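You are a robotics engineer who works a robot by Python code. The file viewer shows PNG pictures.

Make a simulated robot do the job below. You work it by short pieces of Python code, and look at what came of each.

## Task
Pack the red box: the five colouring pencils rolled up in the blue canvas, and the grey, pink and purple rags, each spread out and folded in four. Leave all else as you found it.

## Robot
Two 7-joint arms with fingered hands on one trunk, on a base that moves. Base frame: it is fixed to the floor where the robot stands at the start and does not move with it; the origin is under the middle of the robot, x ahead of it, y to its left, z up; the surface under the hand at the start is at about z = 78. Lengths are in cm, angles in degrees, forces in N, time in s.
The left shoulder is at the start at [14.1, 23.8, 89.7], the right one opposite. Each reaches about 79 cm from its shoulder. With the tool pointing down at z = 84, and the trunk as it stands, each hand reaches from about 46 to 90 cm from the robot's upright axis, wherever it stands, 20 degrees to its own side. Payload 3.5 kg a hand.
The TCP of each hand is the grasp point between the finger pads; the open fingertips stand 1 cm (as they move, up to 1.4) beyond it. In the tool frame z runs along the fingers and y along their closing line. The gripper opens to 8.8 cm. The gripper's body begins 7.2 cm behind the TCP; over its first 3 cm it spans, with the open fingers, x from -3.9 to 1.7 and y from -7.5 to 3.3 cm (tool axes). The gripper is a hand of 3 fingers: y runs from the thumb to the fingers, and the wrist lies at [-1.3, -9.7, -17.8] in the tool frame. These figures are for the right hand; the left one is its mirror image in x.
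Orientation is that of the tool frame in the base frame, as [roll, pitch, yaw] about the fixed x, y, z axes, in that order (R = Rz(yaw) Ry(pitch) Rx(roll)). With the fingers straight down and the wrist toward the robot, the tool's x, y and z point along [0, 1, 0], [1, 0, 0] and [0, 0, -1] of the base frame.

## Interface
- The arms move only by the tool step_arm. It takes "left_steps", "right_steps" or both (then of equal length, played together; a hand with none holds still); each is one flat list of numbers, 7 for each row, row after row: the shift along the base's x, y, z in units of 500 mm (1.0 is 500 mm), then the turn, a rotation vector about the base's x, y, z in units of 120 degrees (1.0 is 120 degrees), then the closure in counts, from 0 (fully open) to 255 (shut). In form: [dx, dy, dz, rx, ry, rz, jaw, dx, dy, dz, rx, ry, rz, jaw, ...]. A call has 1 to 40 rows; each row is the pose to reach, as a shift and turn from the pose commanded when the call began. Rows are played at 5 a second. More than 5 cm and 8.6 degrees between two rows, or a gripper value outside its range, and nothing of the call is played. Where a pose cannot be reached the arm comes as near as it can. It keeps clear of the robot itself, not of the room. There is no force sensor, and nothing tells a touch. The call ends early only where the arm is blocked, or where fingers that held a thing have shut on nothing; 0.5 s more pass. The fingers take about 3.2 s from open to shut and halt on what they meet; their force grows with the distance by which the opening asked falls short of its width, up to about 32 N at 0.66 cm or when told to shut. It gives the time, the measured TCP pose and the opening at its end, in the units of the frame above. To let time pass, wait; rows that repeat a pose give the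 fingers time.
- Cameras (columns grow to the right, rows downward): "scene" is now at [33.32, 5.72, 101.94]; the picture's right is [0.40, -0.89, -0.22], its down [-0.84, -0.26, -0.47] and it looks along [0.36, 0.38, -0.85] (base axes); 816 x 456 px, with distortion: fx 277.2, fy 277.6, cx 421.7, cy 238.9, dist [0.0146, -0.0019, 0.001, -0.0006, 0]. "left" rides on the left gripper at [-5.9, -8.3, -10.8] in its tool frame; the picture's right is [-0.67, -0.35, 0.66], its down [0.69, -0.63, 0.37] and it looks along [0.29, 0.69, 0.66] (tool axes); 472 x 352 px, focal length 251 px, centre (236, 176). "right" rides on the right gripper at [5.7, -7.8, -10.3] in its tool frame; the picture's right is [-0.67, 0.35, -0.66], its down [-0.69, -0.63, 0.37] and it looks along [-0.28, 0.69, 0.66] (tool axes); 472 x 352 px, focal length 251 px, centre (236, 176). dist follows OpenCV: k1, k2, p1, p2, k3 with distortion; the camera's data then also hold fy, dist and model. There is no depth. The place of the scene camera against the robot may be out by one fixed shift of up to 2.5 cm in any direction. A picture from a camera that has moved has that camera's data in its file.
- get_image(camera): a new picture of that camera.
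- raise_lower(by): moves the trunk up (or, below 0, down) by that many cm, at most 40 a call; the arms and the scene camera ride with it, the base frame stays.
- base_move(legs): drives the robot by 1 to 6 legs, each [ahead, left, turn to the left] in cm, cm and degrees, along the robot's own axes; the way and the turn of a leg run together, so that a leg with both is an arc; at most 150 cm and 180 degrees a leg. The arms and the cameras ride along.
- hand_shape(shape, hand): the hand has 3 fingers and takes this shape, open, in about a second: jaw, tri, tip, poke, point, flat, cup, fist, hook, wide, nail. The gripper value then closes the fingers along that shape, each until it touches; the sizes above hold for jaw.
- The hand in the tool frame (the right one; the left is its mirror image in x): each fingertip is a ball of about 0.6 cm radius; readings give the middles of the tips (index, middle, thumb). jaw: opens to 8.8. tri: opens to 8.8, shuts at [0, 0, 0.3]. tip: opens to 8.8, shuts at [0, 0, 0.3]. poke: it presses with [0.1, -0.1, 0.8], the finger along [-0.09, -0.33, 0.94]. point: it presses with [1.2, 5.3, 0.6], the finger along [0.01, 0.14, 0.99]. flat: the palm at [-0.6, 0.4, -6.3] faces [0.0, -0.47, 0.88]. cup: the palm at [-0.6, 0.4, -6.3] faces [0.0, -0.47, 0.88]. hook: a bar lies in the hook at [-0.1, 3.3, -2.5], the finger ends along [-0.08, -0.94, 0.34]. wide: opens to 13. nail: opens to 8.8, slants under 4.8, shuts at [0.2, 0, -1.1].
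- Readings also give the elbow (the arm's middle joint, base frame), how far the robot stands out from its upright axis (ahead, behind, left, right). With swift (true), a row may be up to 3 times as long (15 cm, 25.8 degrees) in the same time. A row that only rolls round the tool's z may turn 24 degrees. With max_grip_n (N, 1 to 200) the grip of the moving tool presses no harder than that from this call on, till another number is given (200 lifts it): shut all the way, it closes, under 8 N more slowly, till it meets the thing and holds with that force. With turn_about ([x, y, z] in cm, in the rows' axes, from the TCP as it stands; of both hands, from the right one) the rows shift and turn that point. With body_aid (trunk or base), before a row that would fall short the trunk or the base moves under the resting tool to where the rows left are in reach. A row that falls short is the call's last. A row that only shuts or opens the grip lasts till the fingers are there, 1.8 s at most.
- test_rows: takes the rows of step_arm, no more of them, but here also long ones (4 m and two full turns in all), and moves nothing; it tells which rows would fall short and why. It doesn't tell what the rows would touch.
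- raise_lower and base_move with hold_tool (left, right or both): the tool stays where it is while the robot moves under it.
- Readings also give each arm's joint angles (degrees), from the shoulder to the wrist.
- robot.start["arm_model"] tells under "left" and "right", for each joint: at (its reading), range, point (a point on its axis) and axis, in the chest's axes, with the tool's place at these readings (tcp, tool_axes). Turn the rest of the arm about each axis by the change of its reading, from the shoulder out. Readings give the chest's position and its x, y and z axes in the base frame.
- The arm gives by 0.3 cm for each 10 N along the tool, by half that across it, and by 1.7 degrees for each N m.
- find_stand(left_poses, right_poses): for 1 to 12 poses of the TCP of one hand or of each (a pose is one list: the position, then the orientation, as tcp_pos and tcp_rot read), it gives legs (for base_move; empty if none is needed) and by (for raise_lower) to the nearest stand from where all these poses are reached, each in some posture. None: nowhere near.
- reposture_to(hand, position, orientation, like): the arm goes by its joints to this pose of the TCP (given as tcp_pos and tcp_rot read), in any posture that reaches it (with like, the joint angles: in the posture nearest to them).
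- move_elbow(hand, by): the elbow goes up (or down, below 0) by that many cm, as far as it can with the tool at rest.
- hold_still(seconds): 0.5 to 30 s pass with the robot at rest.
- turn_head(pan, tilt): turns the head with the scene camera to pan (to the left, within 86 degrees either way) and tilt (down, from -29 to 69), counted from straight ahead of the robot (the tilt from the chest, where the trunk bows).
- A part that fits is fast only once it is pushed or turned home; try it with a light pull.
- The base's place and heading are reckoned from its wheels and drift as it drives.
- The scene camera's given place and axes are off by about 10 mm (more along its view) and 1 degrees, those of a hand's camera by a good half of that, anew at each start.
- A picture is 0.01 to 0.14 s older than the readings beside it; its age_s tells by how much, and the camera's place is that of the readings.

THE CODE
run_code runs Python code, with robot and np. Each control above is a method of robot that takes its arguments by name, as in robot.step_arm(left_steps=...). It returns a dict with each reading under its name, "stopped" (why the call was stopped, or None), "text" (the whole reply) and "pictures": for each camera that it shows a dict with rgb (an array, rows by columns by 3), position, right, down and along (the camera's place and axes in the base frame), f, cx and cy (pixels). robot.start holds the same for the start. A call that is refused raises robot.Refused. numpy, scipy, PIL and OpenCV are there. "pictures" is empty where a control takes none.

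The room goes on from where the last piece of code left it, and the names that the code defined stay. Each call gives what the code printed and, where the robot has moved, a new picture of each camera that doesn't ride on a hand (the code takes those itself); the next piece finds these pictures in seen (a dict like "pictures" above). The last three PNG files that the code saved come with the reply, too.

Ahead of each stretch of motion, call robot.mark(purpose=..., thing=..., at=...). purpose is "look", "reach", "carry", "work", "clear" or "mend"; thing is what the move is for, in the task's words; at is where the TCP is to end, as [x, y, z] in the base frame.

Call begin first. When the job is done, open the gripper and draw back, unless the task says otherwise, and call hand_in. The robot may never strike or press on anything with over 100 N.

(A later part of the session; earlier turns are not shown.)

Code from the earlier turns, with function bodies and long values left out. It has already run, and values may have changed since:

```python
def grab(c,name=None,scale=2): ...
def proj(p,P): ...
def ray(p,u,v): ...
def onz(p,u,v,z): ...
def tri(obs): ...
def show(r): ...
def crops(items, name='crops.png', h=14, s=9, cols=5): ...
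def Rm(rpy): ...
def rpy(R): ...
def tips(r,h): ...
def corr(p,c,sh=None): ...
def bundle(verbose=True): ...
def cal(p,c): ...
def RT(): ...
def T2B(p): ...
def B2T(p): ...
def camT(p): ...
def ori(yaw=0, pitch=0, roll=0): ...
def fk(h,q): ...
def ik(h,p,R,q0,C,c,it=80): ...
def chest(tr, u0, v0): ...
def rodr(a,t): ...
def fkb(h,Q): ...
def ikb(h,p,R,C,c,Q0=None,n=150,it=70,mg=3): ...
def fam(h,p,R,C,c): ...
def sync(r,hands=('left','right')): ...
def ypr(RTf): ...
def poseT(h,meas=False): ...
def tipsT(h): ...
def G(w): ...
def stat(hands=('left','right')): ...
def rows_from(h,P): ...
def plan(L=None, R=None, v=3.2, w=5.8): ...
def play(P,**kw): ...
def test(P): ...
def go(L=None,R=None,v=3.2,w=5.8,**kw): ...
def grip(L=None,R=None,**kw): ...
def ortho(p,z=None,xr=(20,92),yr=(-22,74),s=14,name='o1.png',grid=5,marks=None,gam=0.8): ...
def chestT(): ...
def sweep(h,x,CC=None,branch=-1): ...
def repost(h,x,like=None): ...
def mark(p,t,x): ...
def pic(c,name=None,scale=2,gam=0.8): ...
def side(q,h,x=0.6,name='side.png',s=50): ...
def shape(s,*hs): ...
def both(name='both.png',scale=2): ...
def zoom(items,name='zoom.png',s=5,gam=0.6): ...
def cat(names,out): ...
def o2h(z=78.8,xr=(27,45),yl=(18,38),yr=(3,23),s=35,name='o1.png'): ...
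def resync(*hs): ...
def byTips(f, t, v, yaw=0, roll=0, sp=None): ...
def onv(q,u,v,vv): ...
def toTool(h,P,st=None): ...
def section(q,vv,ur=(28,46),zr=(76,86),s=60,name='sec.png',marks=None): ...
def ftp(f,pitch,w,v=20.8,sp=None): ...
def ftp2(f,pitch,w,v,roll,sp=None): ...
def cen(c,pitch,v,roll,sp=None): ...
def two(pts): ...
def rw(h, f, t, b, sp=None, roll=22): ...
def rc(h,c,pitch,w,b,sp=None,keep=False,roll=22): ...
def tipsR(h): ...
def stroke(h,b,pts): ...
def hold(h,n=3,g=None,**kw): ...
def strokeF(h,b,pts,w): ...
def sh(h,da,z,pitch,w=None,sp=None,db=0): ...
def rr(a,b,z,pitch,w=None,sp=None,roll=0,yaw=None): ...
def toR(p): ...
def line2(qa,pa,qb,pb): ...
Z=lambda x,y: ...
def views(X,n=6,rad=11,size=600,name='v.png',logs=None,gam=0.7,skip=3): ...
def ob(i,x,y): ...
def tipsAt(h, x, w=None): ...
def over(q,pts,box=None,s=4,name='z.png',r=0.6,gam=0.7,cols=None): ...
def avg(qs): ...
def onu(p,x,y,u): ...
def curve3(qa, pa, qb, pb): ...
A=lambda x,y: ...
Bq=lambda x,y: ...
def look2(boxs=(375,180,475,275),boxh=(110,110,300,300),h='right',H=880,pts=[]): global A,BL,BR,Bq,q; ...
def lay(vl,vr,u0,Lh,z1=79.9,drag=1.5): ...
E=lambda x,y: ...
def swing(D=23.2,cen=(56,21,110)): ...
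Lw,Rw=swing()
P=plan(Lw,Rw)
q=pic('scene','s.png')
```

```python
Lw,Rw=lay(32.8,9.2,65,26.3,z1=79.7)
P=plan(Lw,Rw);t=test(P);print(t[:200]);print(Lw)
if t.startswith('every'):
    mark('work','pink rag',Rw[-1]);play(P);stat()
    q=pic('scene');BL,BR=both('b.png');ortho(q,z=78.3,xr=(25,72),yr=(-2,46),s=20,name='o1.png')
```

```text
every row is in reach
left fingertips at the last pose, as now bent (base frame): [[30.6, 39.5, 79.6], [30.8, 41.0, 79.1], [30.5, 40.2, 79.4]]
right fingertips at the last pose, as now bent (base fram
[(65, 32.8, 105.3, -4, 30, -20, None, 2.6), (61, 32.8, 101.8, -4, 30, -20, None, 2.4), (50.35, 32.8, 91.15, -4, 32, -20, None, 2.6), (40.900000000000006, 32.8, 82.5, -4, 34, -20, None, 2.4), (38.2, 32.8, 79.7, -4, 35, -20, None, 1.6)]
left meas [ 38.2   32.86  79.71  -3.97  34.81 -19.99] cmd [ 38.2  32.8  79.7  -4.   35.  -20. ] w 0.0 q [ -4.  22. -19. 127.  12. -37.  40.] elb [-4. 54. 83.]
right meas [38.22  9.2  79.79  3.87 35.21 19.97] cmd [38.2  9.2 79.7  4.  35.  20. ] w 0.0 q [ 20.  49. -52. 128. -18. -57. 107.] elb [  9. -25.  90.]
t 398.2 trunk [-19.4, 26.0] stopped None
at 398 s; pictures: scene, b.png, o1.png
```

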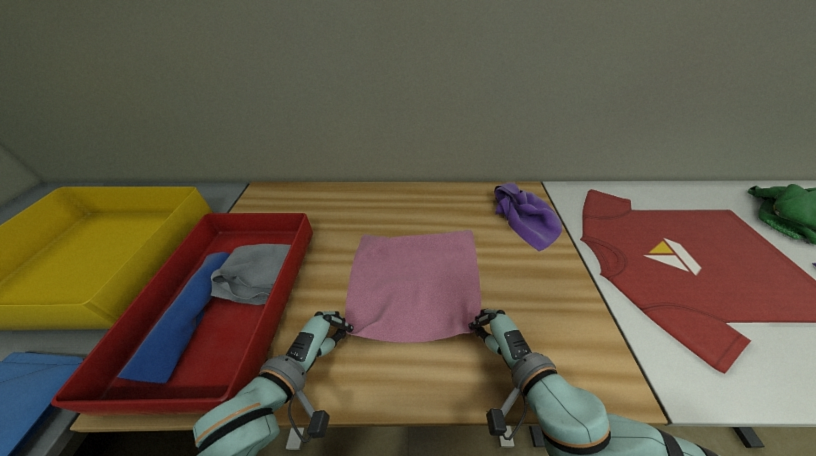

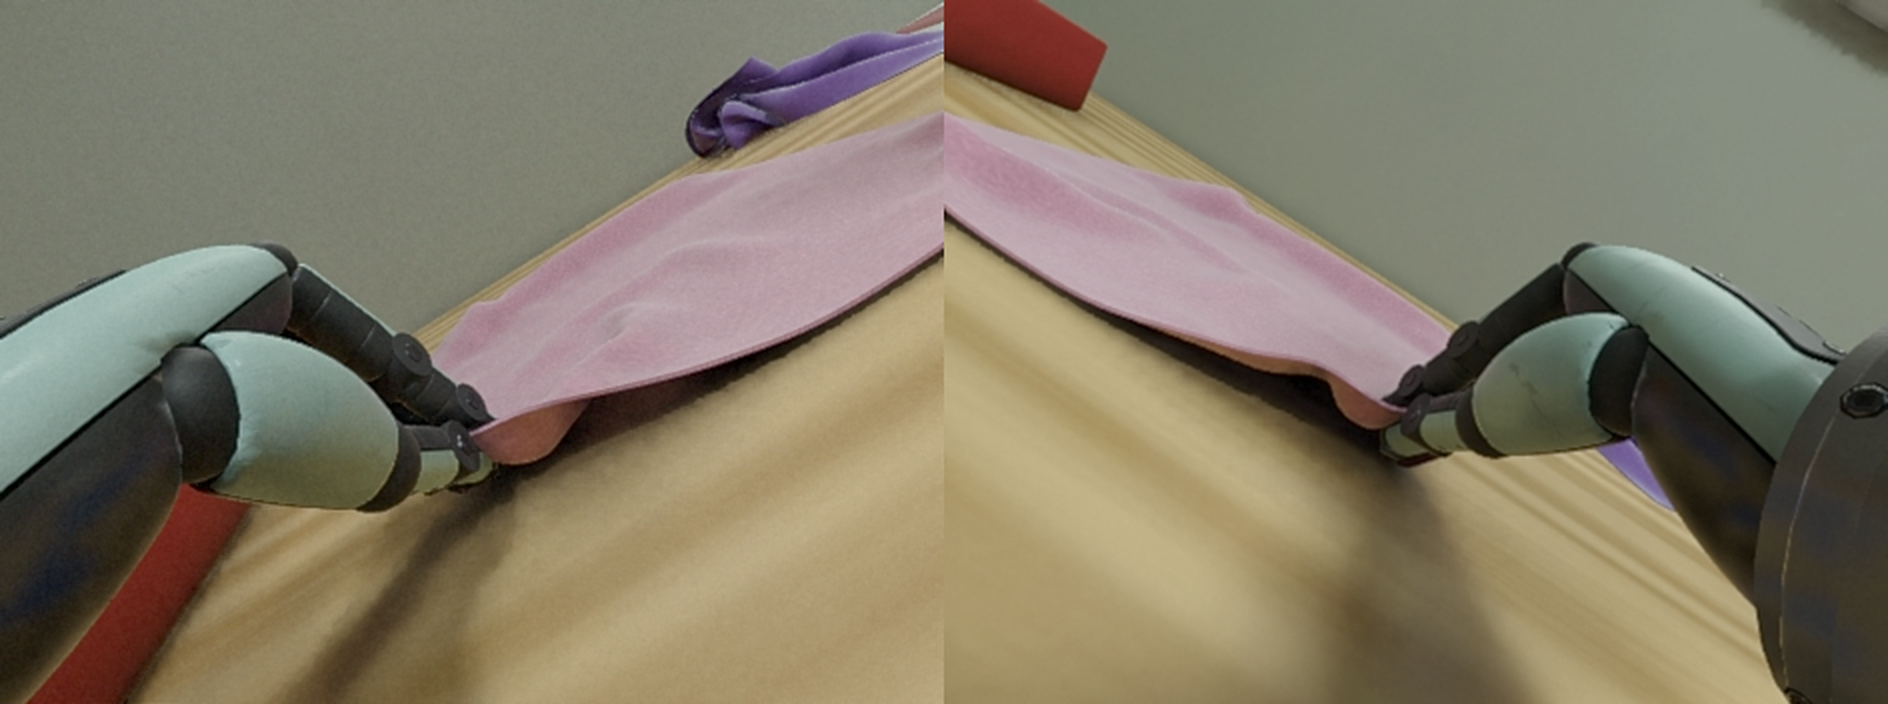

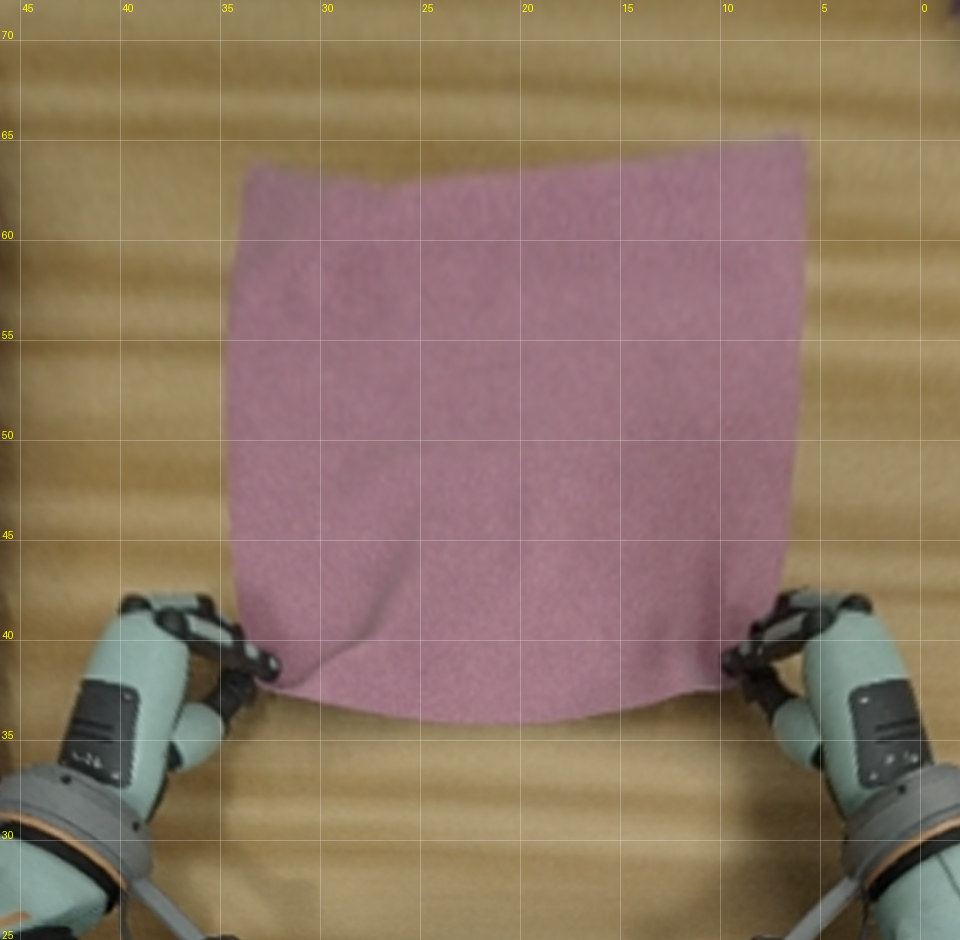

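```python
L1=[(38.0,33.2,80.1,-4,35,-20,2.2),(36.8,37.0,80.6,-4,34,-20,2.4,2.2),(39,38.5,85,-3,28,-16,2.8)]
R1=[(38.0,8.8,80.1,4,35,20,2.2),(36.8,4.6,80.6,4,34,20,2.4,2.2),(39,3.0,85,3,28,16,2.8)]
L2=[(51,35,88,-1,12,-6,3.0),(61.5,32,83.5,0,0.5,0,3.0)]
R2=[(52,5.5,88,1,12,6,3.0),(63,7.6,83.5,0,0.5,0,3.0)]
P=plan(L1+L2+[(62.2,31.8,78.62,0,.5,0,3)],R1+R2+[(63.6,7.6,78.62,0,.5,0,3)]);t=test(P);print(t[:600])
```

```text
every row is in reach
left fingertips at the last pose, as now bent (base frame): [[54.3, 43.6, 78.3], [53.9, 45.1, 78.2], [54.0, 44.3, 78.4]]
right fingertips at the last pose, as now bent (base frame): [[60.6, 21.3, 78.4], [61.0, 20.0, 78.3], [60.3, 20.7, 78.4]]
at 398 s; pictures: scene
```

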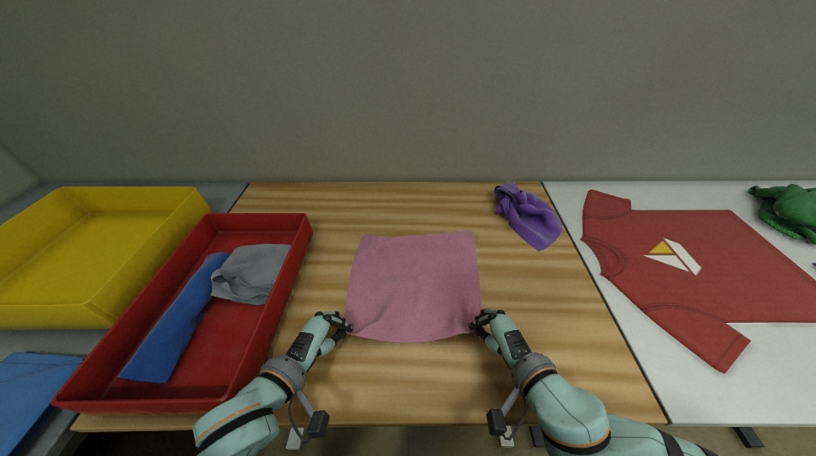

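```python
mark('clear','pink rag',R1[-1]);go(L1,R1);stat()
q=pic('scene');ortho(q,z=78.3,xr=(25,72),yr=(-2,46),s=20,name='o1.png')
```

```text
left meas [ 38.96  38.54  85.05  -3.08  28.14 -16.04] cmd [ 39.   38.5  85.   -3.   28.  -16. ] w 2.65 q [  2.  32. -11. 136.  30. -60.  51.] elb [-0. 59. 85.]
right meas [39.01  2.91 85.09  2.92 27.84 16.11] cmd [39.  3. 85.  3. 28. 16.] w 2.77 q [ 25.  64. -45. 138.   9. -65. 105.] elb [ 10. -30.  97.]
t 401.2 trunk [-19.4, 26.0] stopped None
at 401 s; pictures: scene, o1.png
```

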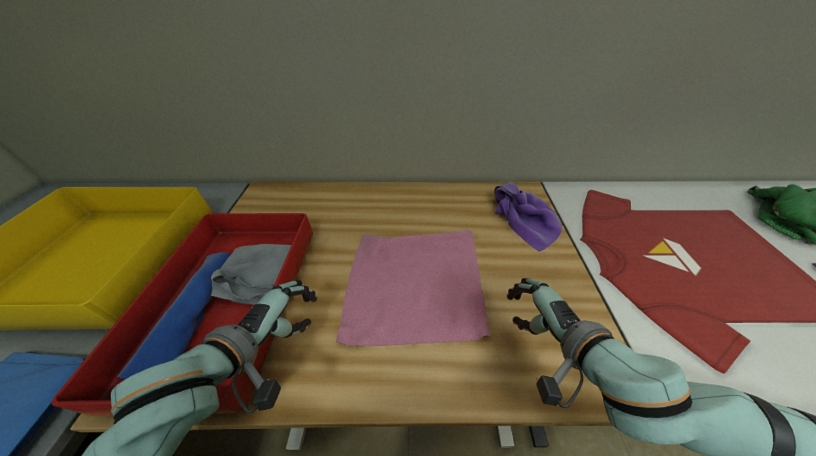

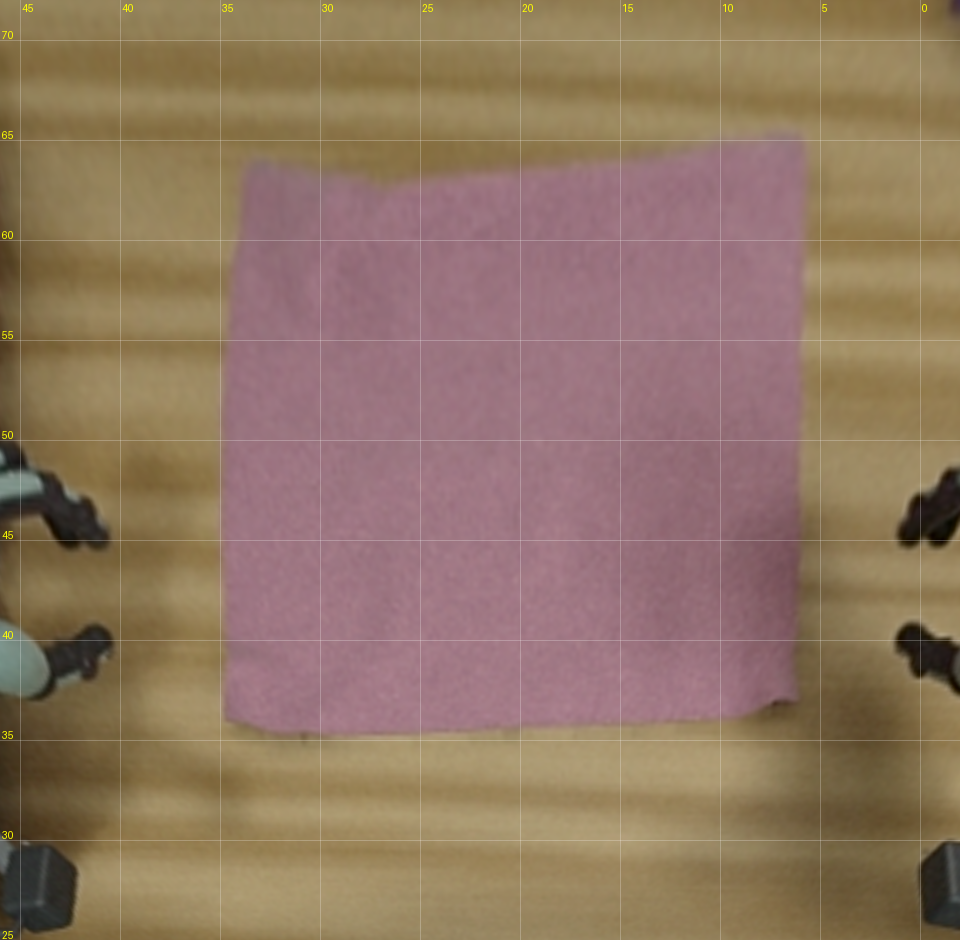

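```python
L2=[(51,35,87,-1,12,-6,2.8),(61.6,32,82,0,0.5,0,2.8)]
R2=[(52,5.5,87,1,12,6,2.8),(63,7.6,82,0,0.5,0,2.8)]
mark('reach','pink rag',(63.6,7.6,78.6));go(L2,R2);stat()
BL,BR=both('b.png');o2h(z=78.3,xr=(55,71),yl=(24,40),yr=(0,16),s=45)
```

```text
left meas [61.65 32.05 81.99  0.1   0.5   0.2 ] cmd [61.6 32.  82.   0.   0.5 -0. ] w 2.65 q [ 58.  16. -20.  69.  39. -89.  55.] elb [26. 46. 94.]
right meas [62.99  7.64 82.07  0.1   0.6   0.  ] cmd [63.   7.6 82.   0.   0.5  0. ] w 2.77 q [ 72.  31. -54.  65.  59. -75.  70.] elb [ 30. -11. 101.]
t 403.5 trunk [-19.4, 26.0] stopped None
at 404 s; pictures: scene, b.png, o1.png
```

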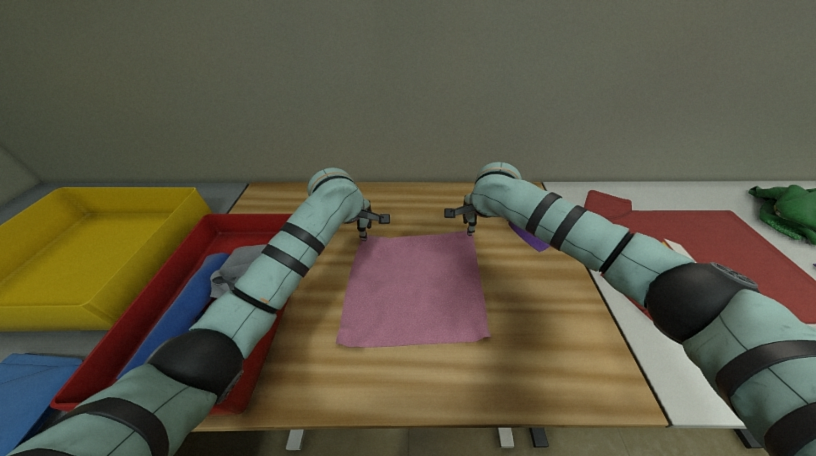

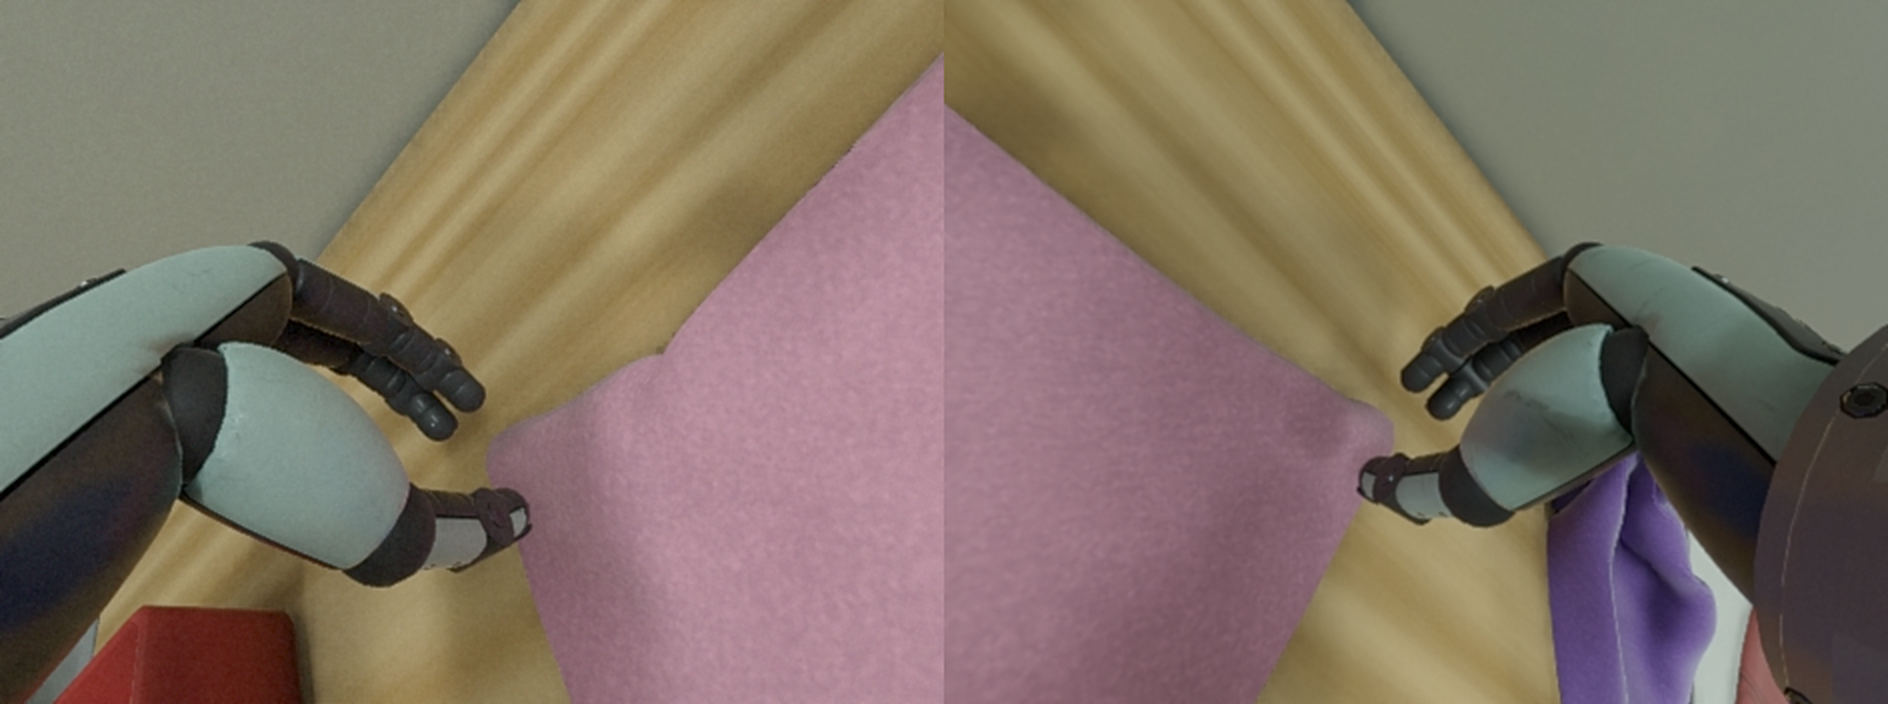

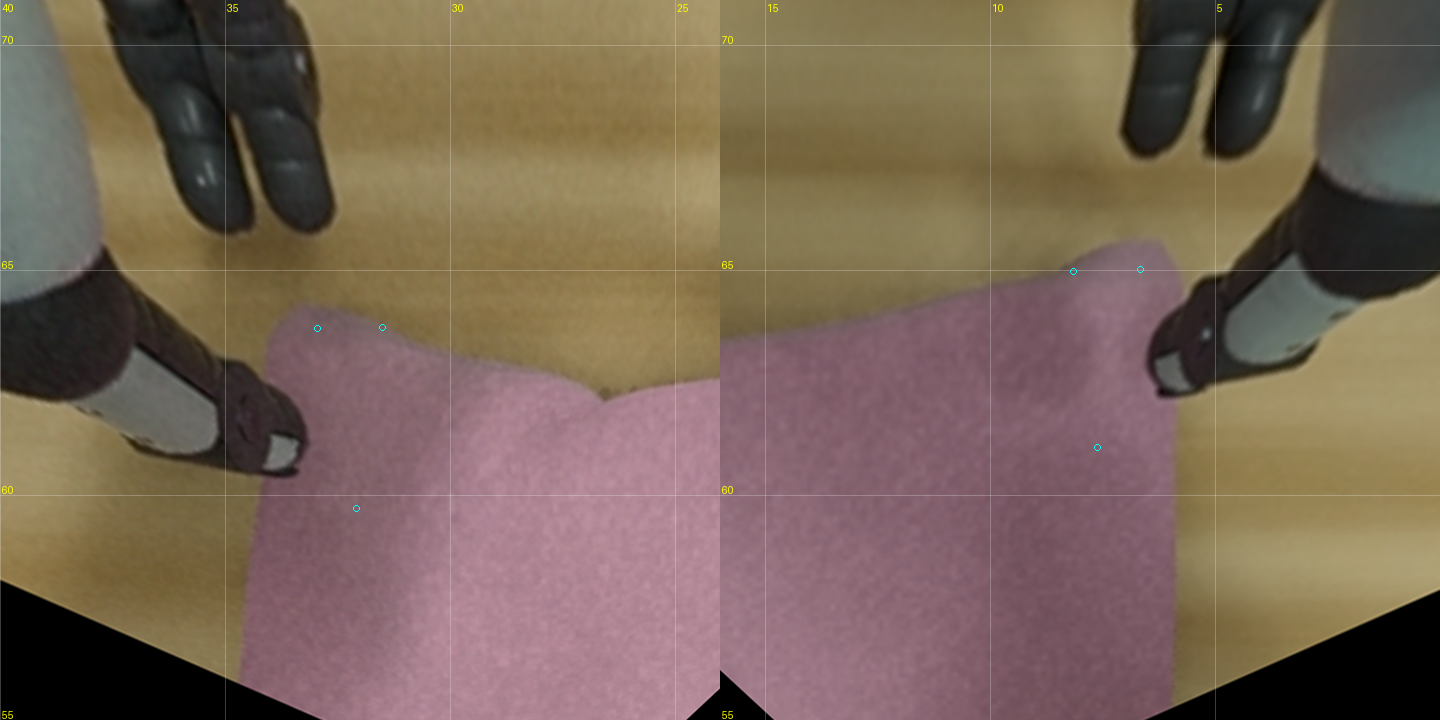

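```python
go([(62.6,32.1,80.0,0,.5,0,2.8),(62.6,32.1,78.62,0,.5,0,2.8,1.0)],[(64.0,7.7,80.0,0,.5,0,2.8),(64.0,7.7,78.62,0,.5,0,2.8,1.0)])
stat();print(tipsT('left'),tipsT('right'))
BL,BR=both('b.png');zoom([(BL,(170,150,320,300)),(BR,(150,150,300,300))],'z.png',s=5)
```

```text
left meas [62.6  32.14 79.08  0.1   0.6   0.2 ] cmd [62.6  32.1  78.62  0.    0.5  -0.  ] w 2.73 q [ 59.  15. -21.  61.  36. -80.  52.] elb [27. 45. 94.]
right meas [64.01  7.67 79.04  0.1   0.6   0.  ] cmd [64.    7.7  78.62  0.    0.5  -0.  ] w 2.77 q [ 72.  27. -55.  56.  56. -67.  65.] elb [ 30.  -9. 100.]
t 404.6 trunk [-19.4, 26.0] stopped None
[[64.66 31.59 78.78]
 [64.65 33.05 78.72]
 [60.68 32.23 78.91]] [[65.99  8.19 78.78]
 [66.03  6.69 78.73]
 [62.13  7.64 78.81]]
at 405 s; pictures: scene, b.png, z.png
```

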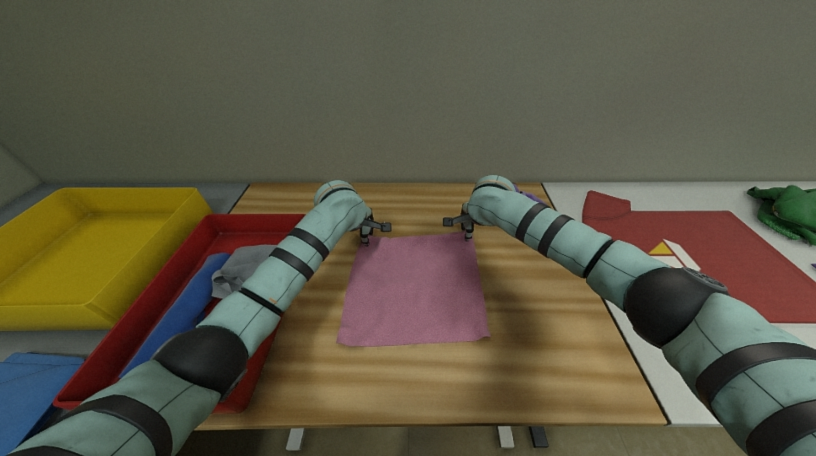

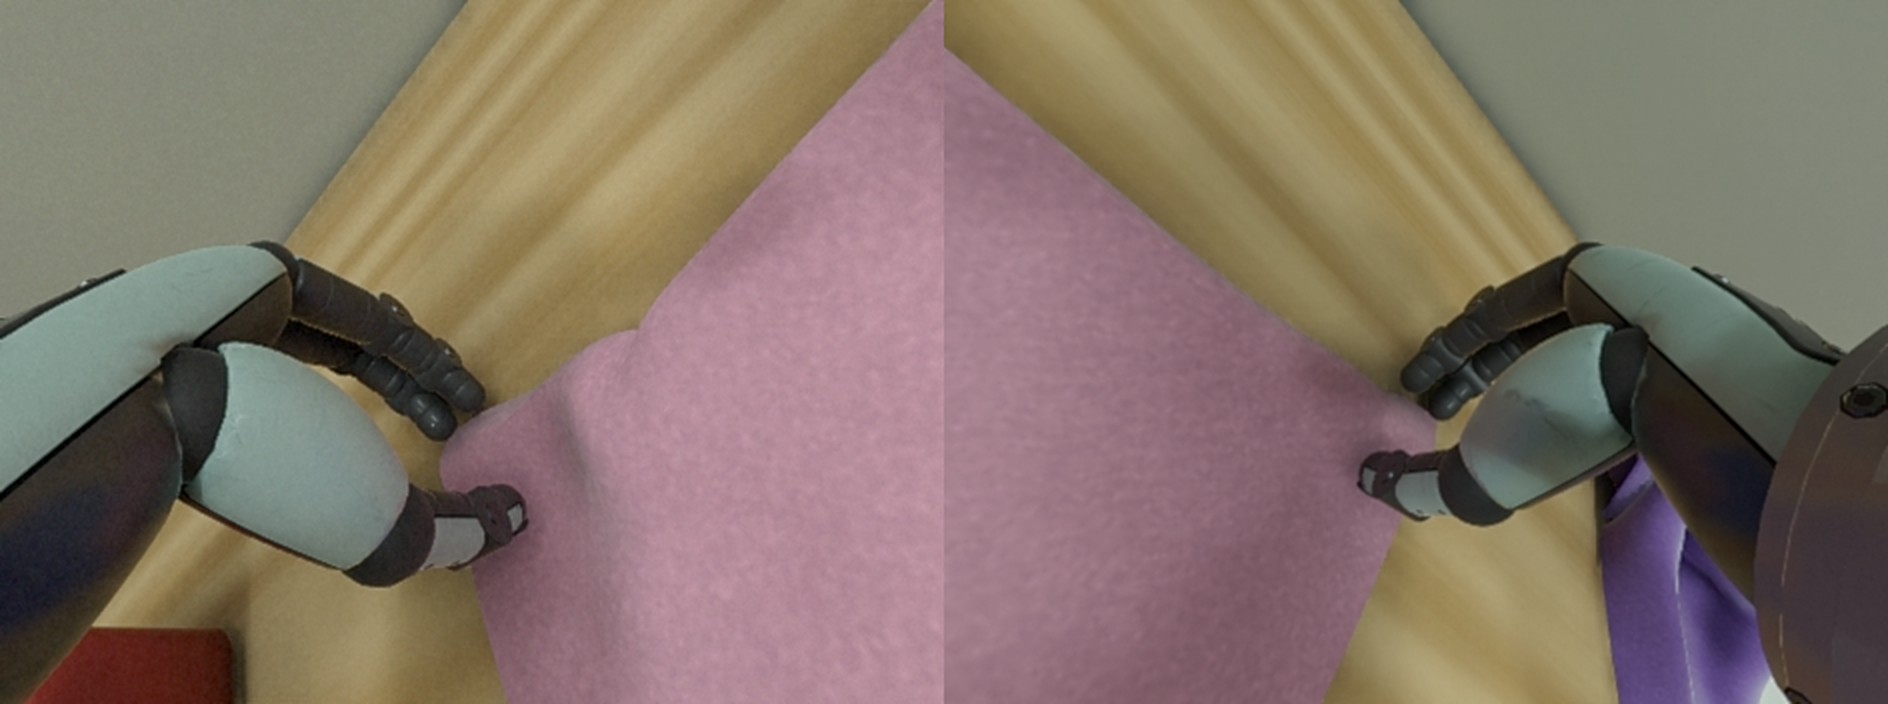

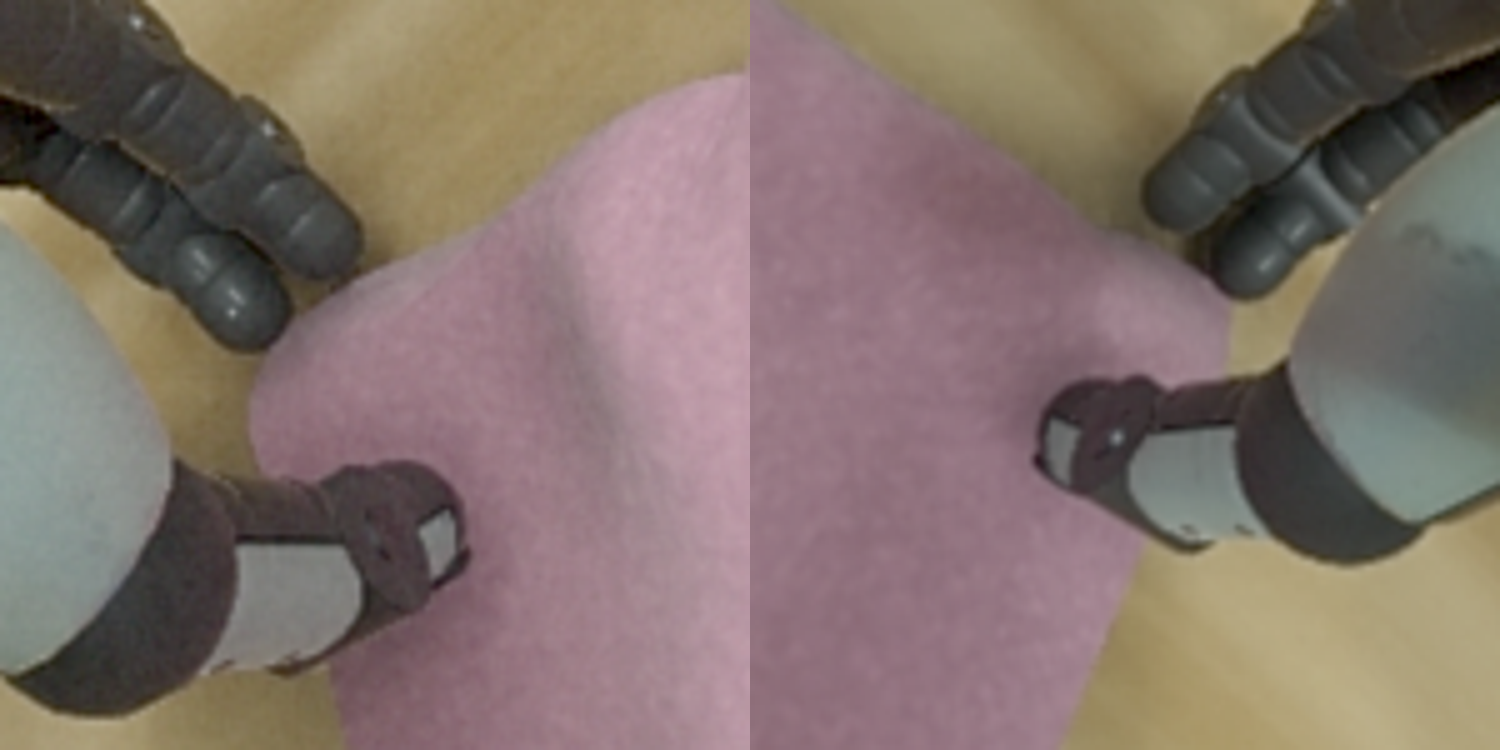

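```python
go([(62.0,32.1,78.62,0,.5,0,1.5)],[(63.4,7.7,78.62,0,.5,0,1.5)])
grip(L=0,R=0,max_grip_n=20)
mark('work','pink rag',(39.5,8.2,80.4))
go([(61.6,32.1,80.5,0,1,0,None,1.2),(59.5,32.1,83.5,0,4,-2,None,1.8)],[(63.0,7.7,80.5,0,1,0,None,1.2),(60.8,7.7,83.5,0,4,2,None,1.8)])
stat();BL,BR=both('b.png');zoom([(BL,(170,150,320,300)),(BR,(150,150,300,300))],'z.png',s=5)
```

```text
left meas [59.56 32.15 83.47  0.15  4.1  -2.11] cmd [59.5 32.1 83.5  0.   4.  -2. ] w 0.2 q [ 53.  18. -19.  81.  40. -92.  59.] elb [25. 48. 92.]
right meas [60.84  7.66 83.54 -0.03  4.1   1.8 ] cmd [60.8  7.7 83.5 -0.   4.   2. ] w 0.2 q [ 69.  37. -54.  78.  56. -77.  78.] elb [ 29. -14. 101.]
t 407.8 trunk [-19.4, 26.0] stopped None
at 408 s; pictures: scene, b.png, z.png
```

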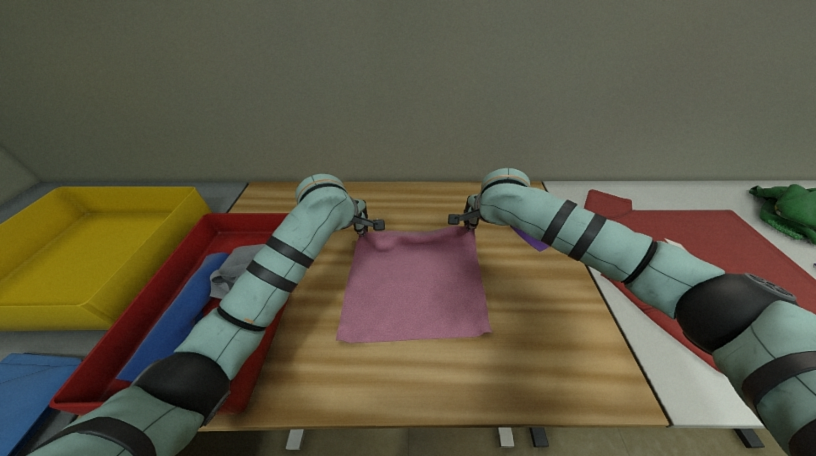

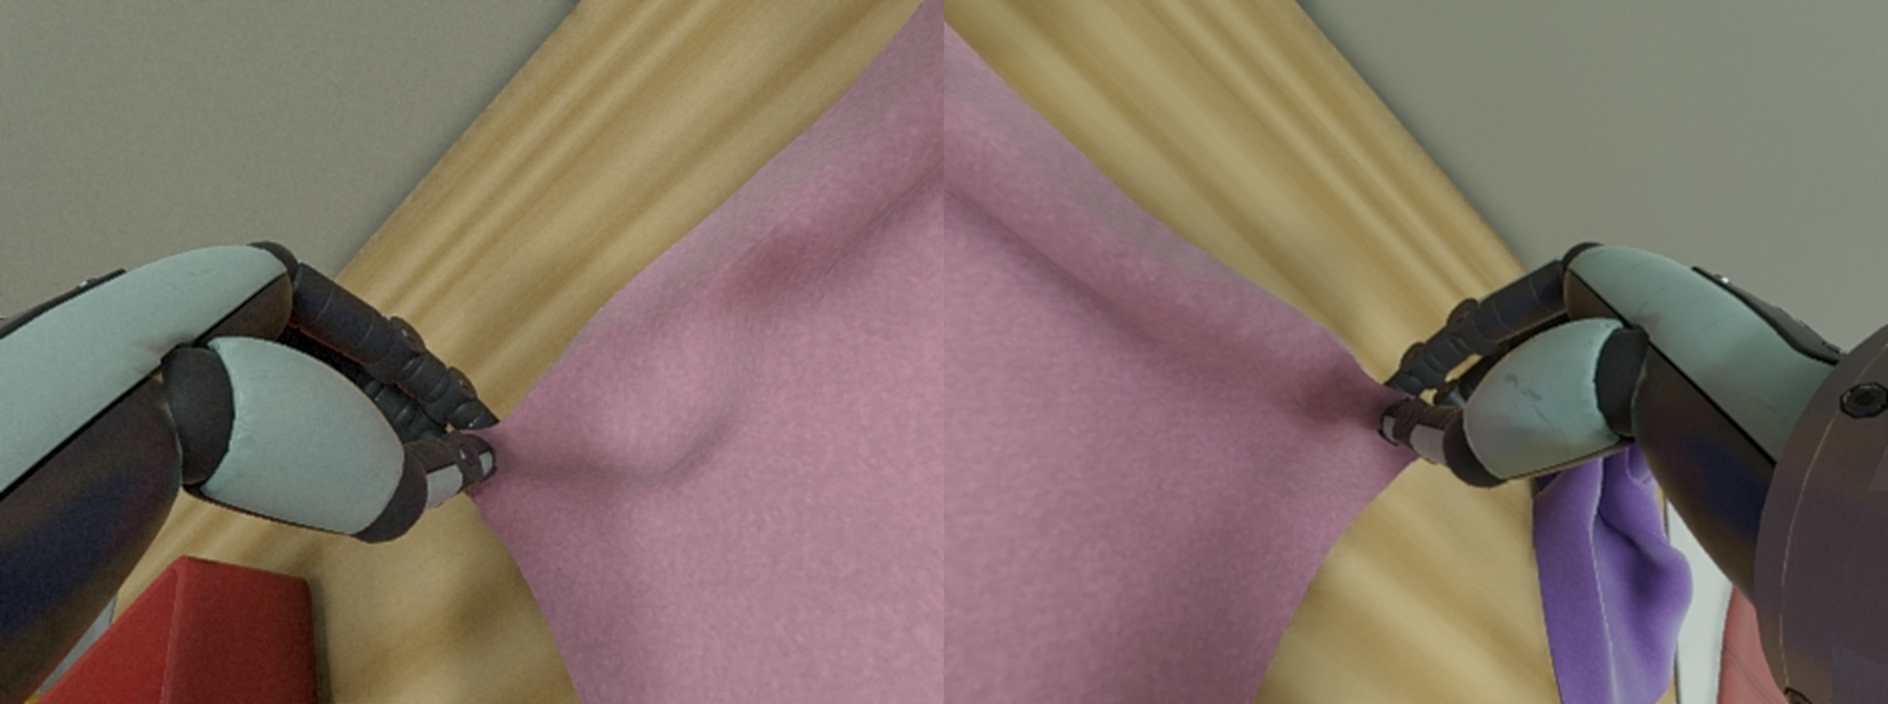

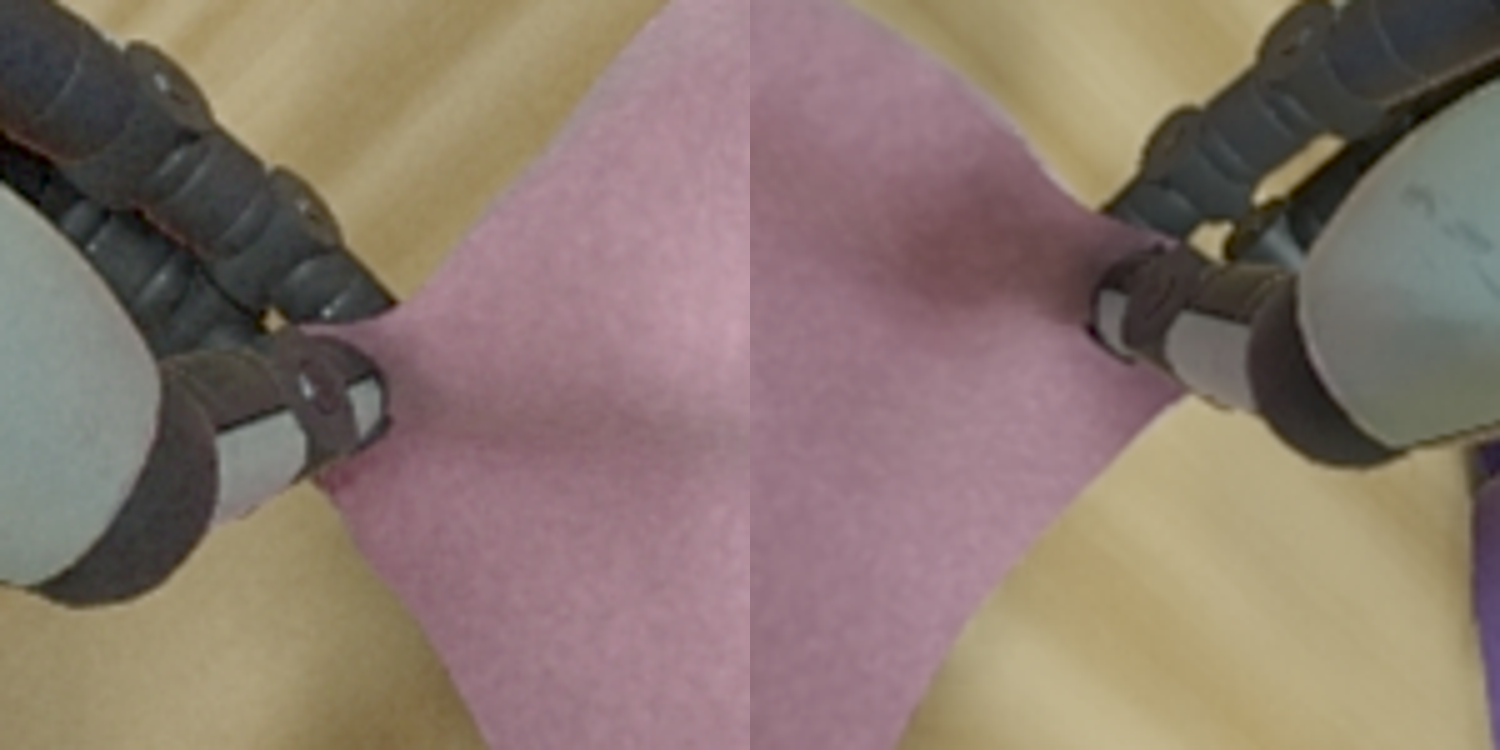

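```python
q=pic('scene');ortho(q,z=78.3,xr=(28,48),yr=(0,42),s=28,name='o1.png')
```

```text
at 408 s; pictures: o1.png
```

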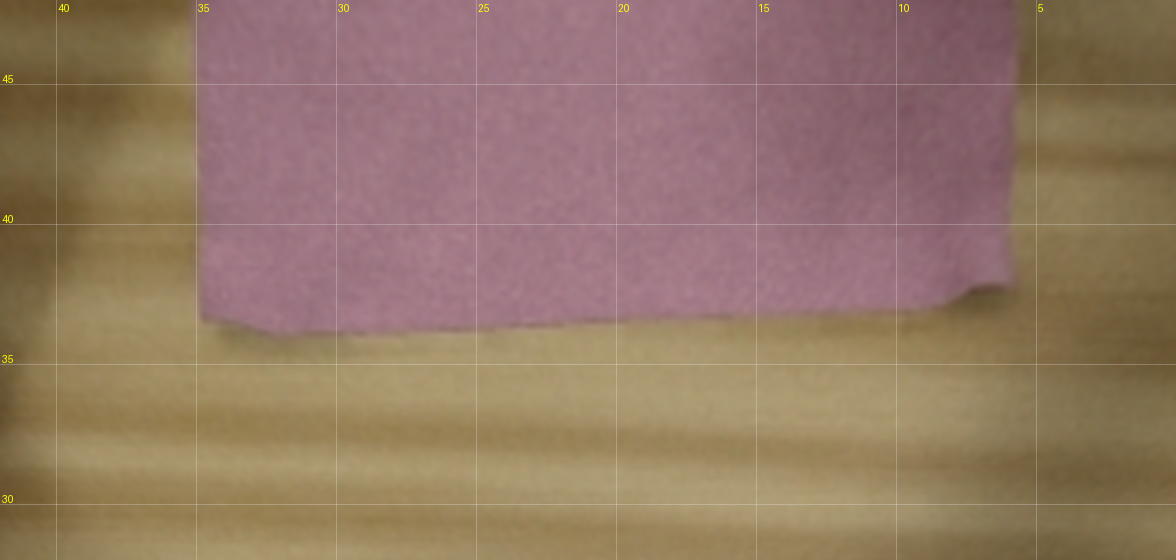

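```python
Lw=[(55.5,32.2,86.8,-1,10,-6,None,2.2),(50,32.4,88,-2,18,-11,None,2.2),(44,32.6,86,-3,27,-16,None,2.2),(39.6,32.8,81.2,-4,35,-20,None,1.8)]
Rw=[(56.7,7.7,86.8,1,10,6,None,2.2),(51.2,7.8,88,2,18,11,None,2.2),(45,7.9,86,3,27,16,None,2.2),(40.6,8.0,81.2,4,35,20,None,1.8)]
go(Lw,Rw);stat()
q=pic('scene');BL,BR=both('b.png');ortho(q,z=78.3,xr=(28,58),yr=(0,42),s=28,name='o1.png')
```

```text
left meas [ 39.57  32.82  81.2   -3.95  34.96 -20.28] cmd [ 39.6  32.8  81.2  -4.   35.  -20. ] w 0.16 q [  2.  28. -22. 127.   8. -40.  52.] elb [-1. 57. 84.]
right meas [40.6   7.92 81.27  3.77 35.21 19.97] cmd [40.6  8.  81.2  4.  35.  20. ] w 0.08 q [ 24.  52. -51. 127. -14. -56. 108.] elb [ 10. -26.  92.]
t 410.8 trunk [-19.4, 26.0] stopped None
at 411 s; pictures: scene, b.png, o1.png
```

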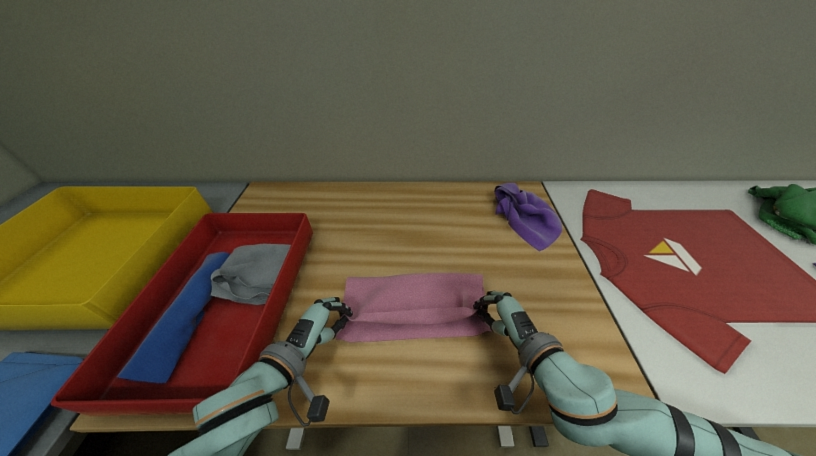

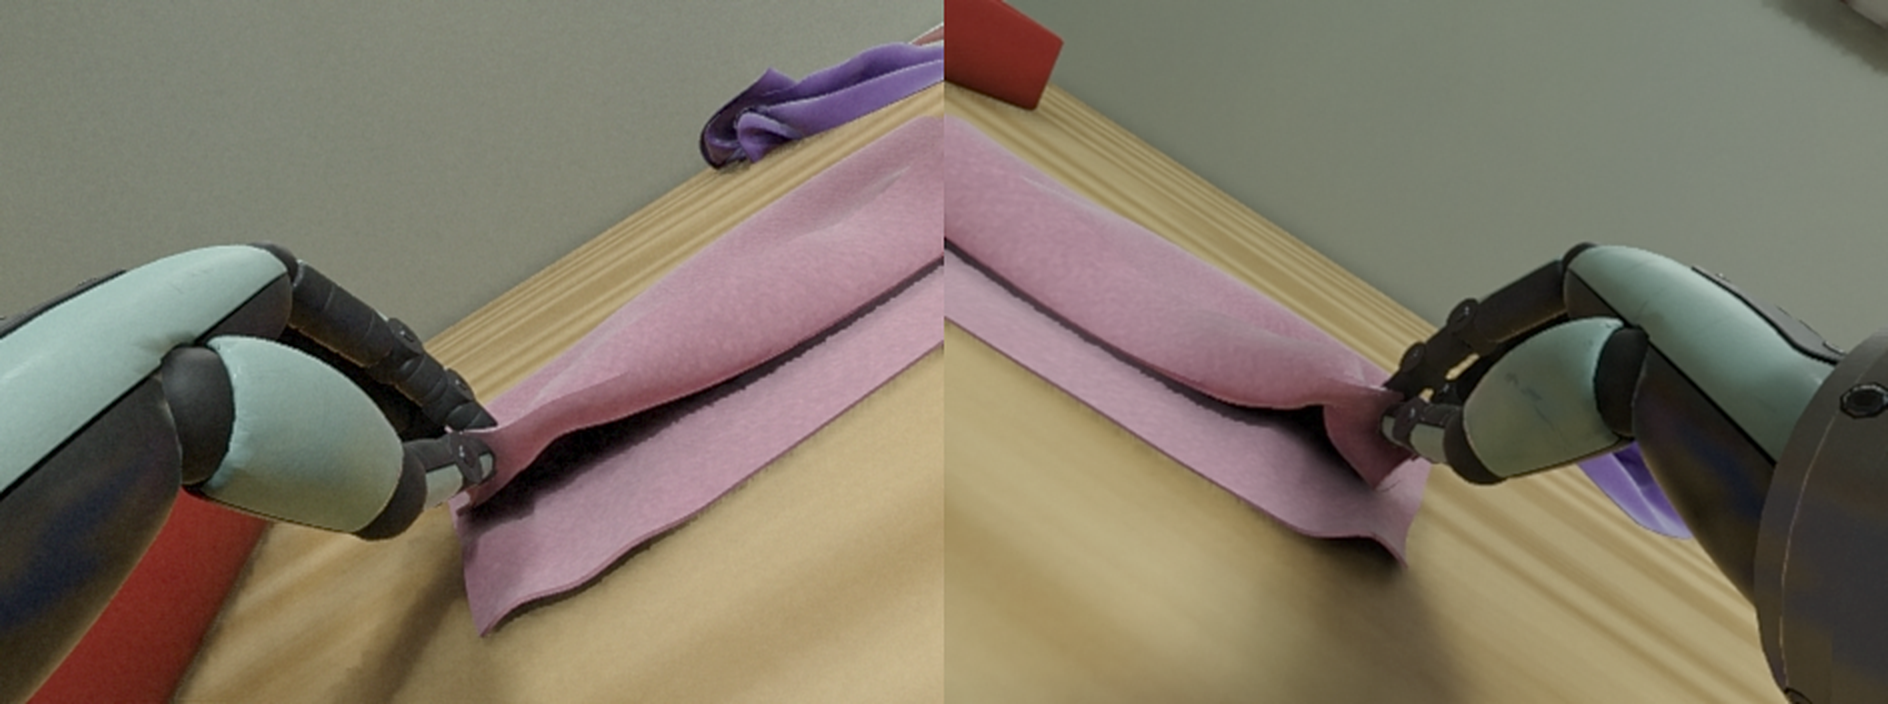

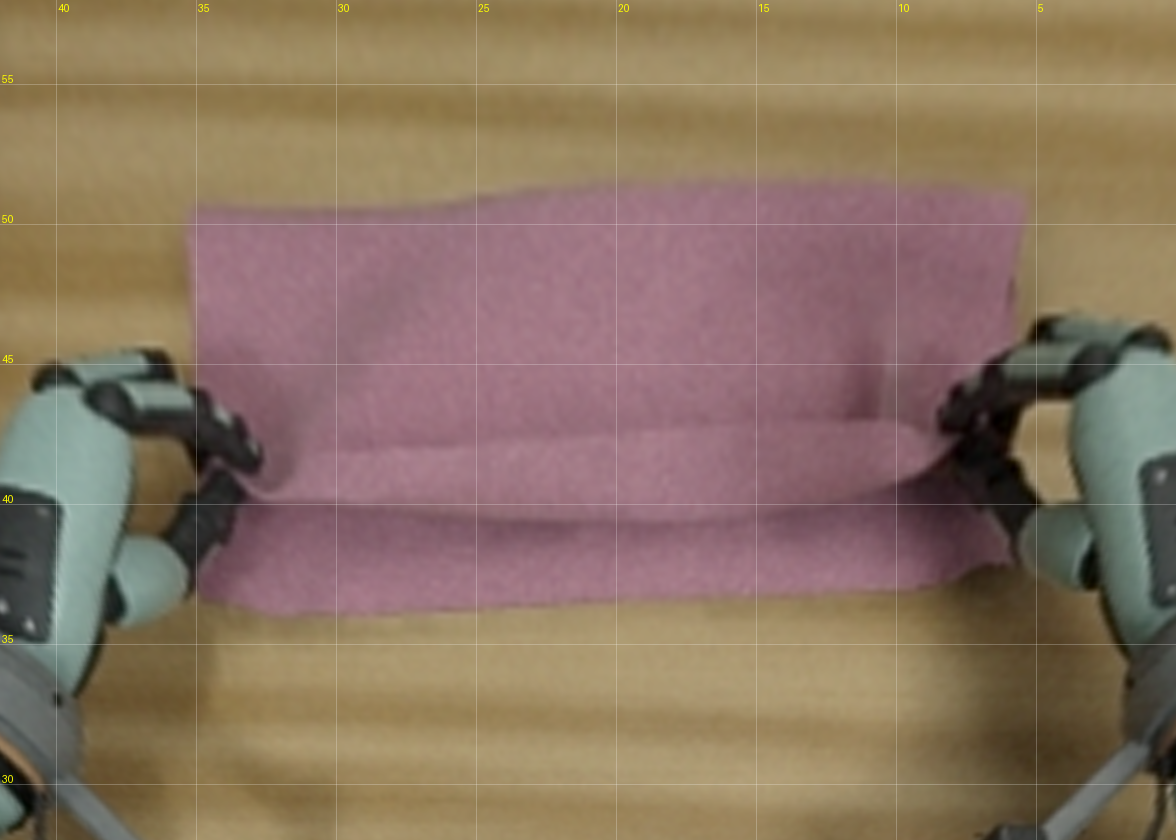

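```python
La=[(39.3,33.0,80.4,-4,32,-20,None,1.0)];Ra=[(40.3,7.8,80.4,4,32,20,None,1.0)]
Lb=[(39.0,33.0,80.55,-4,28,-18,2.0),(36.2,33.3,80.2,-4,19,-15,2.0,1.2),(34.6,35.5,81.0,-4,19,-15,2.2,1.6),(36,37.5,85,-4,18,-14,2.6,2.5)]
Rb=[(40.0,7.8,80.55,4,28,18,2.0),(37.2,7.5,80.2,4,19,15,2.0,1.2),(35.6,5.3,81.0,4,19,15,2.2,1.6),(37,3.3,85,4,18,14,2.6,2.5)]
P=plan(La+Lb,Ra+Rb);t=test(P);print(t[:500])
for x in Lb: print(np.round(tipsAt('left',x),1).tolist())
```

```text
every row is in reach
left fingertips at the last pose, as now bent (base frame): [[28.0, 43.9, 85.0], [27.6, 45.1, 84.8], [27.1, 44.3, 84.9]]
right fingertips at the last pose, as now bent (base frame): [[35.9, 12.0, 85.2], [36.1, 10.4, 84.8], [35.2, 11.2, 85.0]]
[[40.4, 32.3, 81.2], [40.7, 33.7, 80.8], [37.7, 33.0, 79.6]]
[[37.7, 32.6, 80.6], [37.9, 34.0, 80.2], [34.7, 33.3, 79.4]]
[[36.2, 34.8, 81.4], [36.4, 36.2, 81.1], [33.0, 35.5, 80.2]]
[[37.8, 36.8, 85.4], [38.0, 38.2, 85.1], [34.2, 37.6, 84.2]]
at 411 s; pictures: scene
```

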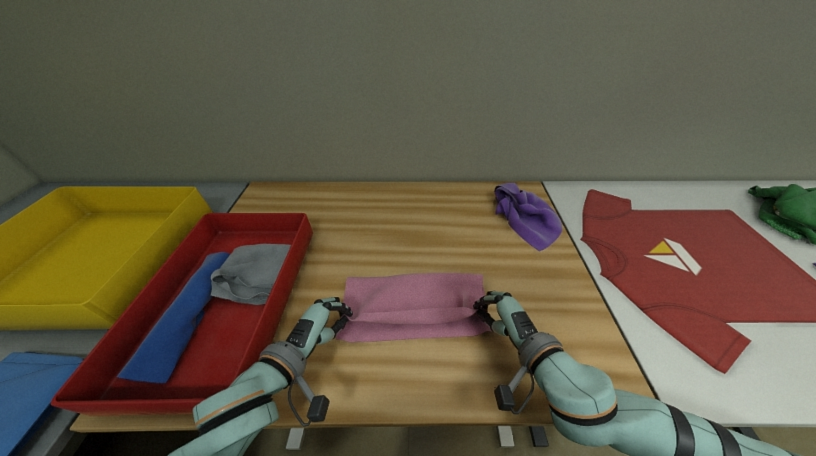

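```python
go(La+Lb[:2],Ra+Rb[:2]);stat()
q=pic('scene');BL,BR=both('b.png');ortho(q,z=78.3,xr=(28,58),yr=(0,42),s=28,name='o1.png')
```

```text
left meas [ 36.18  33.37  80.23  -4.18  19.1  -14.73] cmd [ 36.2  33.3  80.2  -4.   19.  -15. ] w 1.95 q [  4.  27. -22. 135.  24. -71.  58.] elb [-0. 56. 84.]
right meas [37.19  7.46 80.25  3.98 19.07 15.04] cmd [37.2  7.5 80.2  4.  19.  15. ] w 1.95 q [ 29.  54. -52. 134.  15. -74. 103.] elb [ 12. -26.  93.]
t 412.9 trunk [-19.4, 26.0] stopped None
at 413 s; pictures: scene, b.png, o1.png
```

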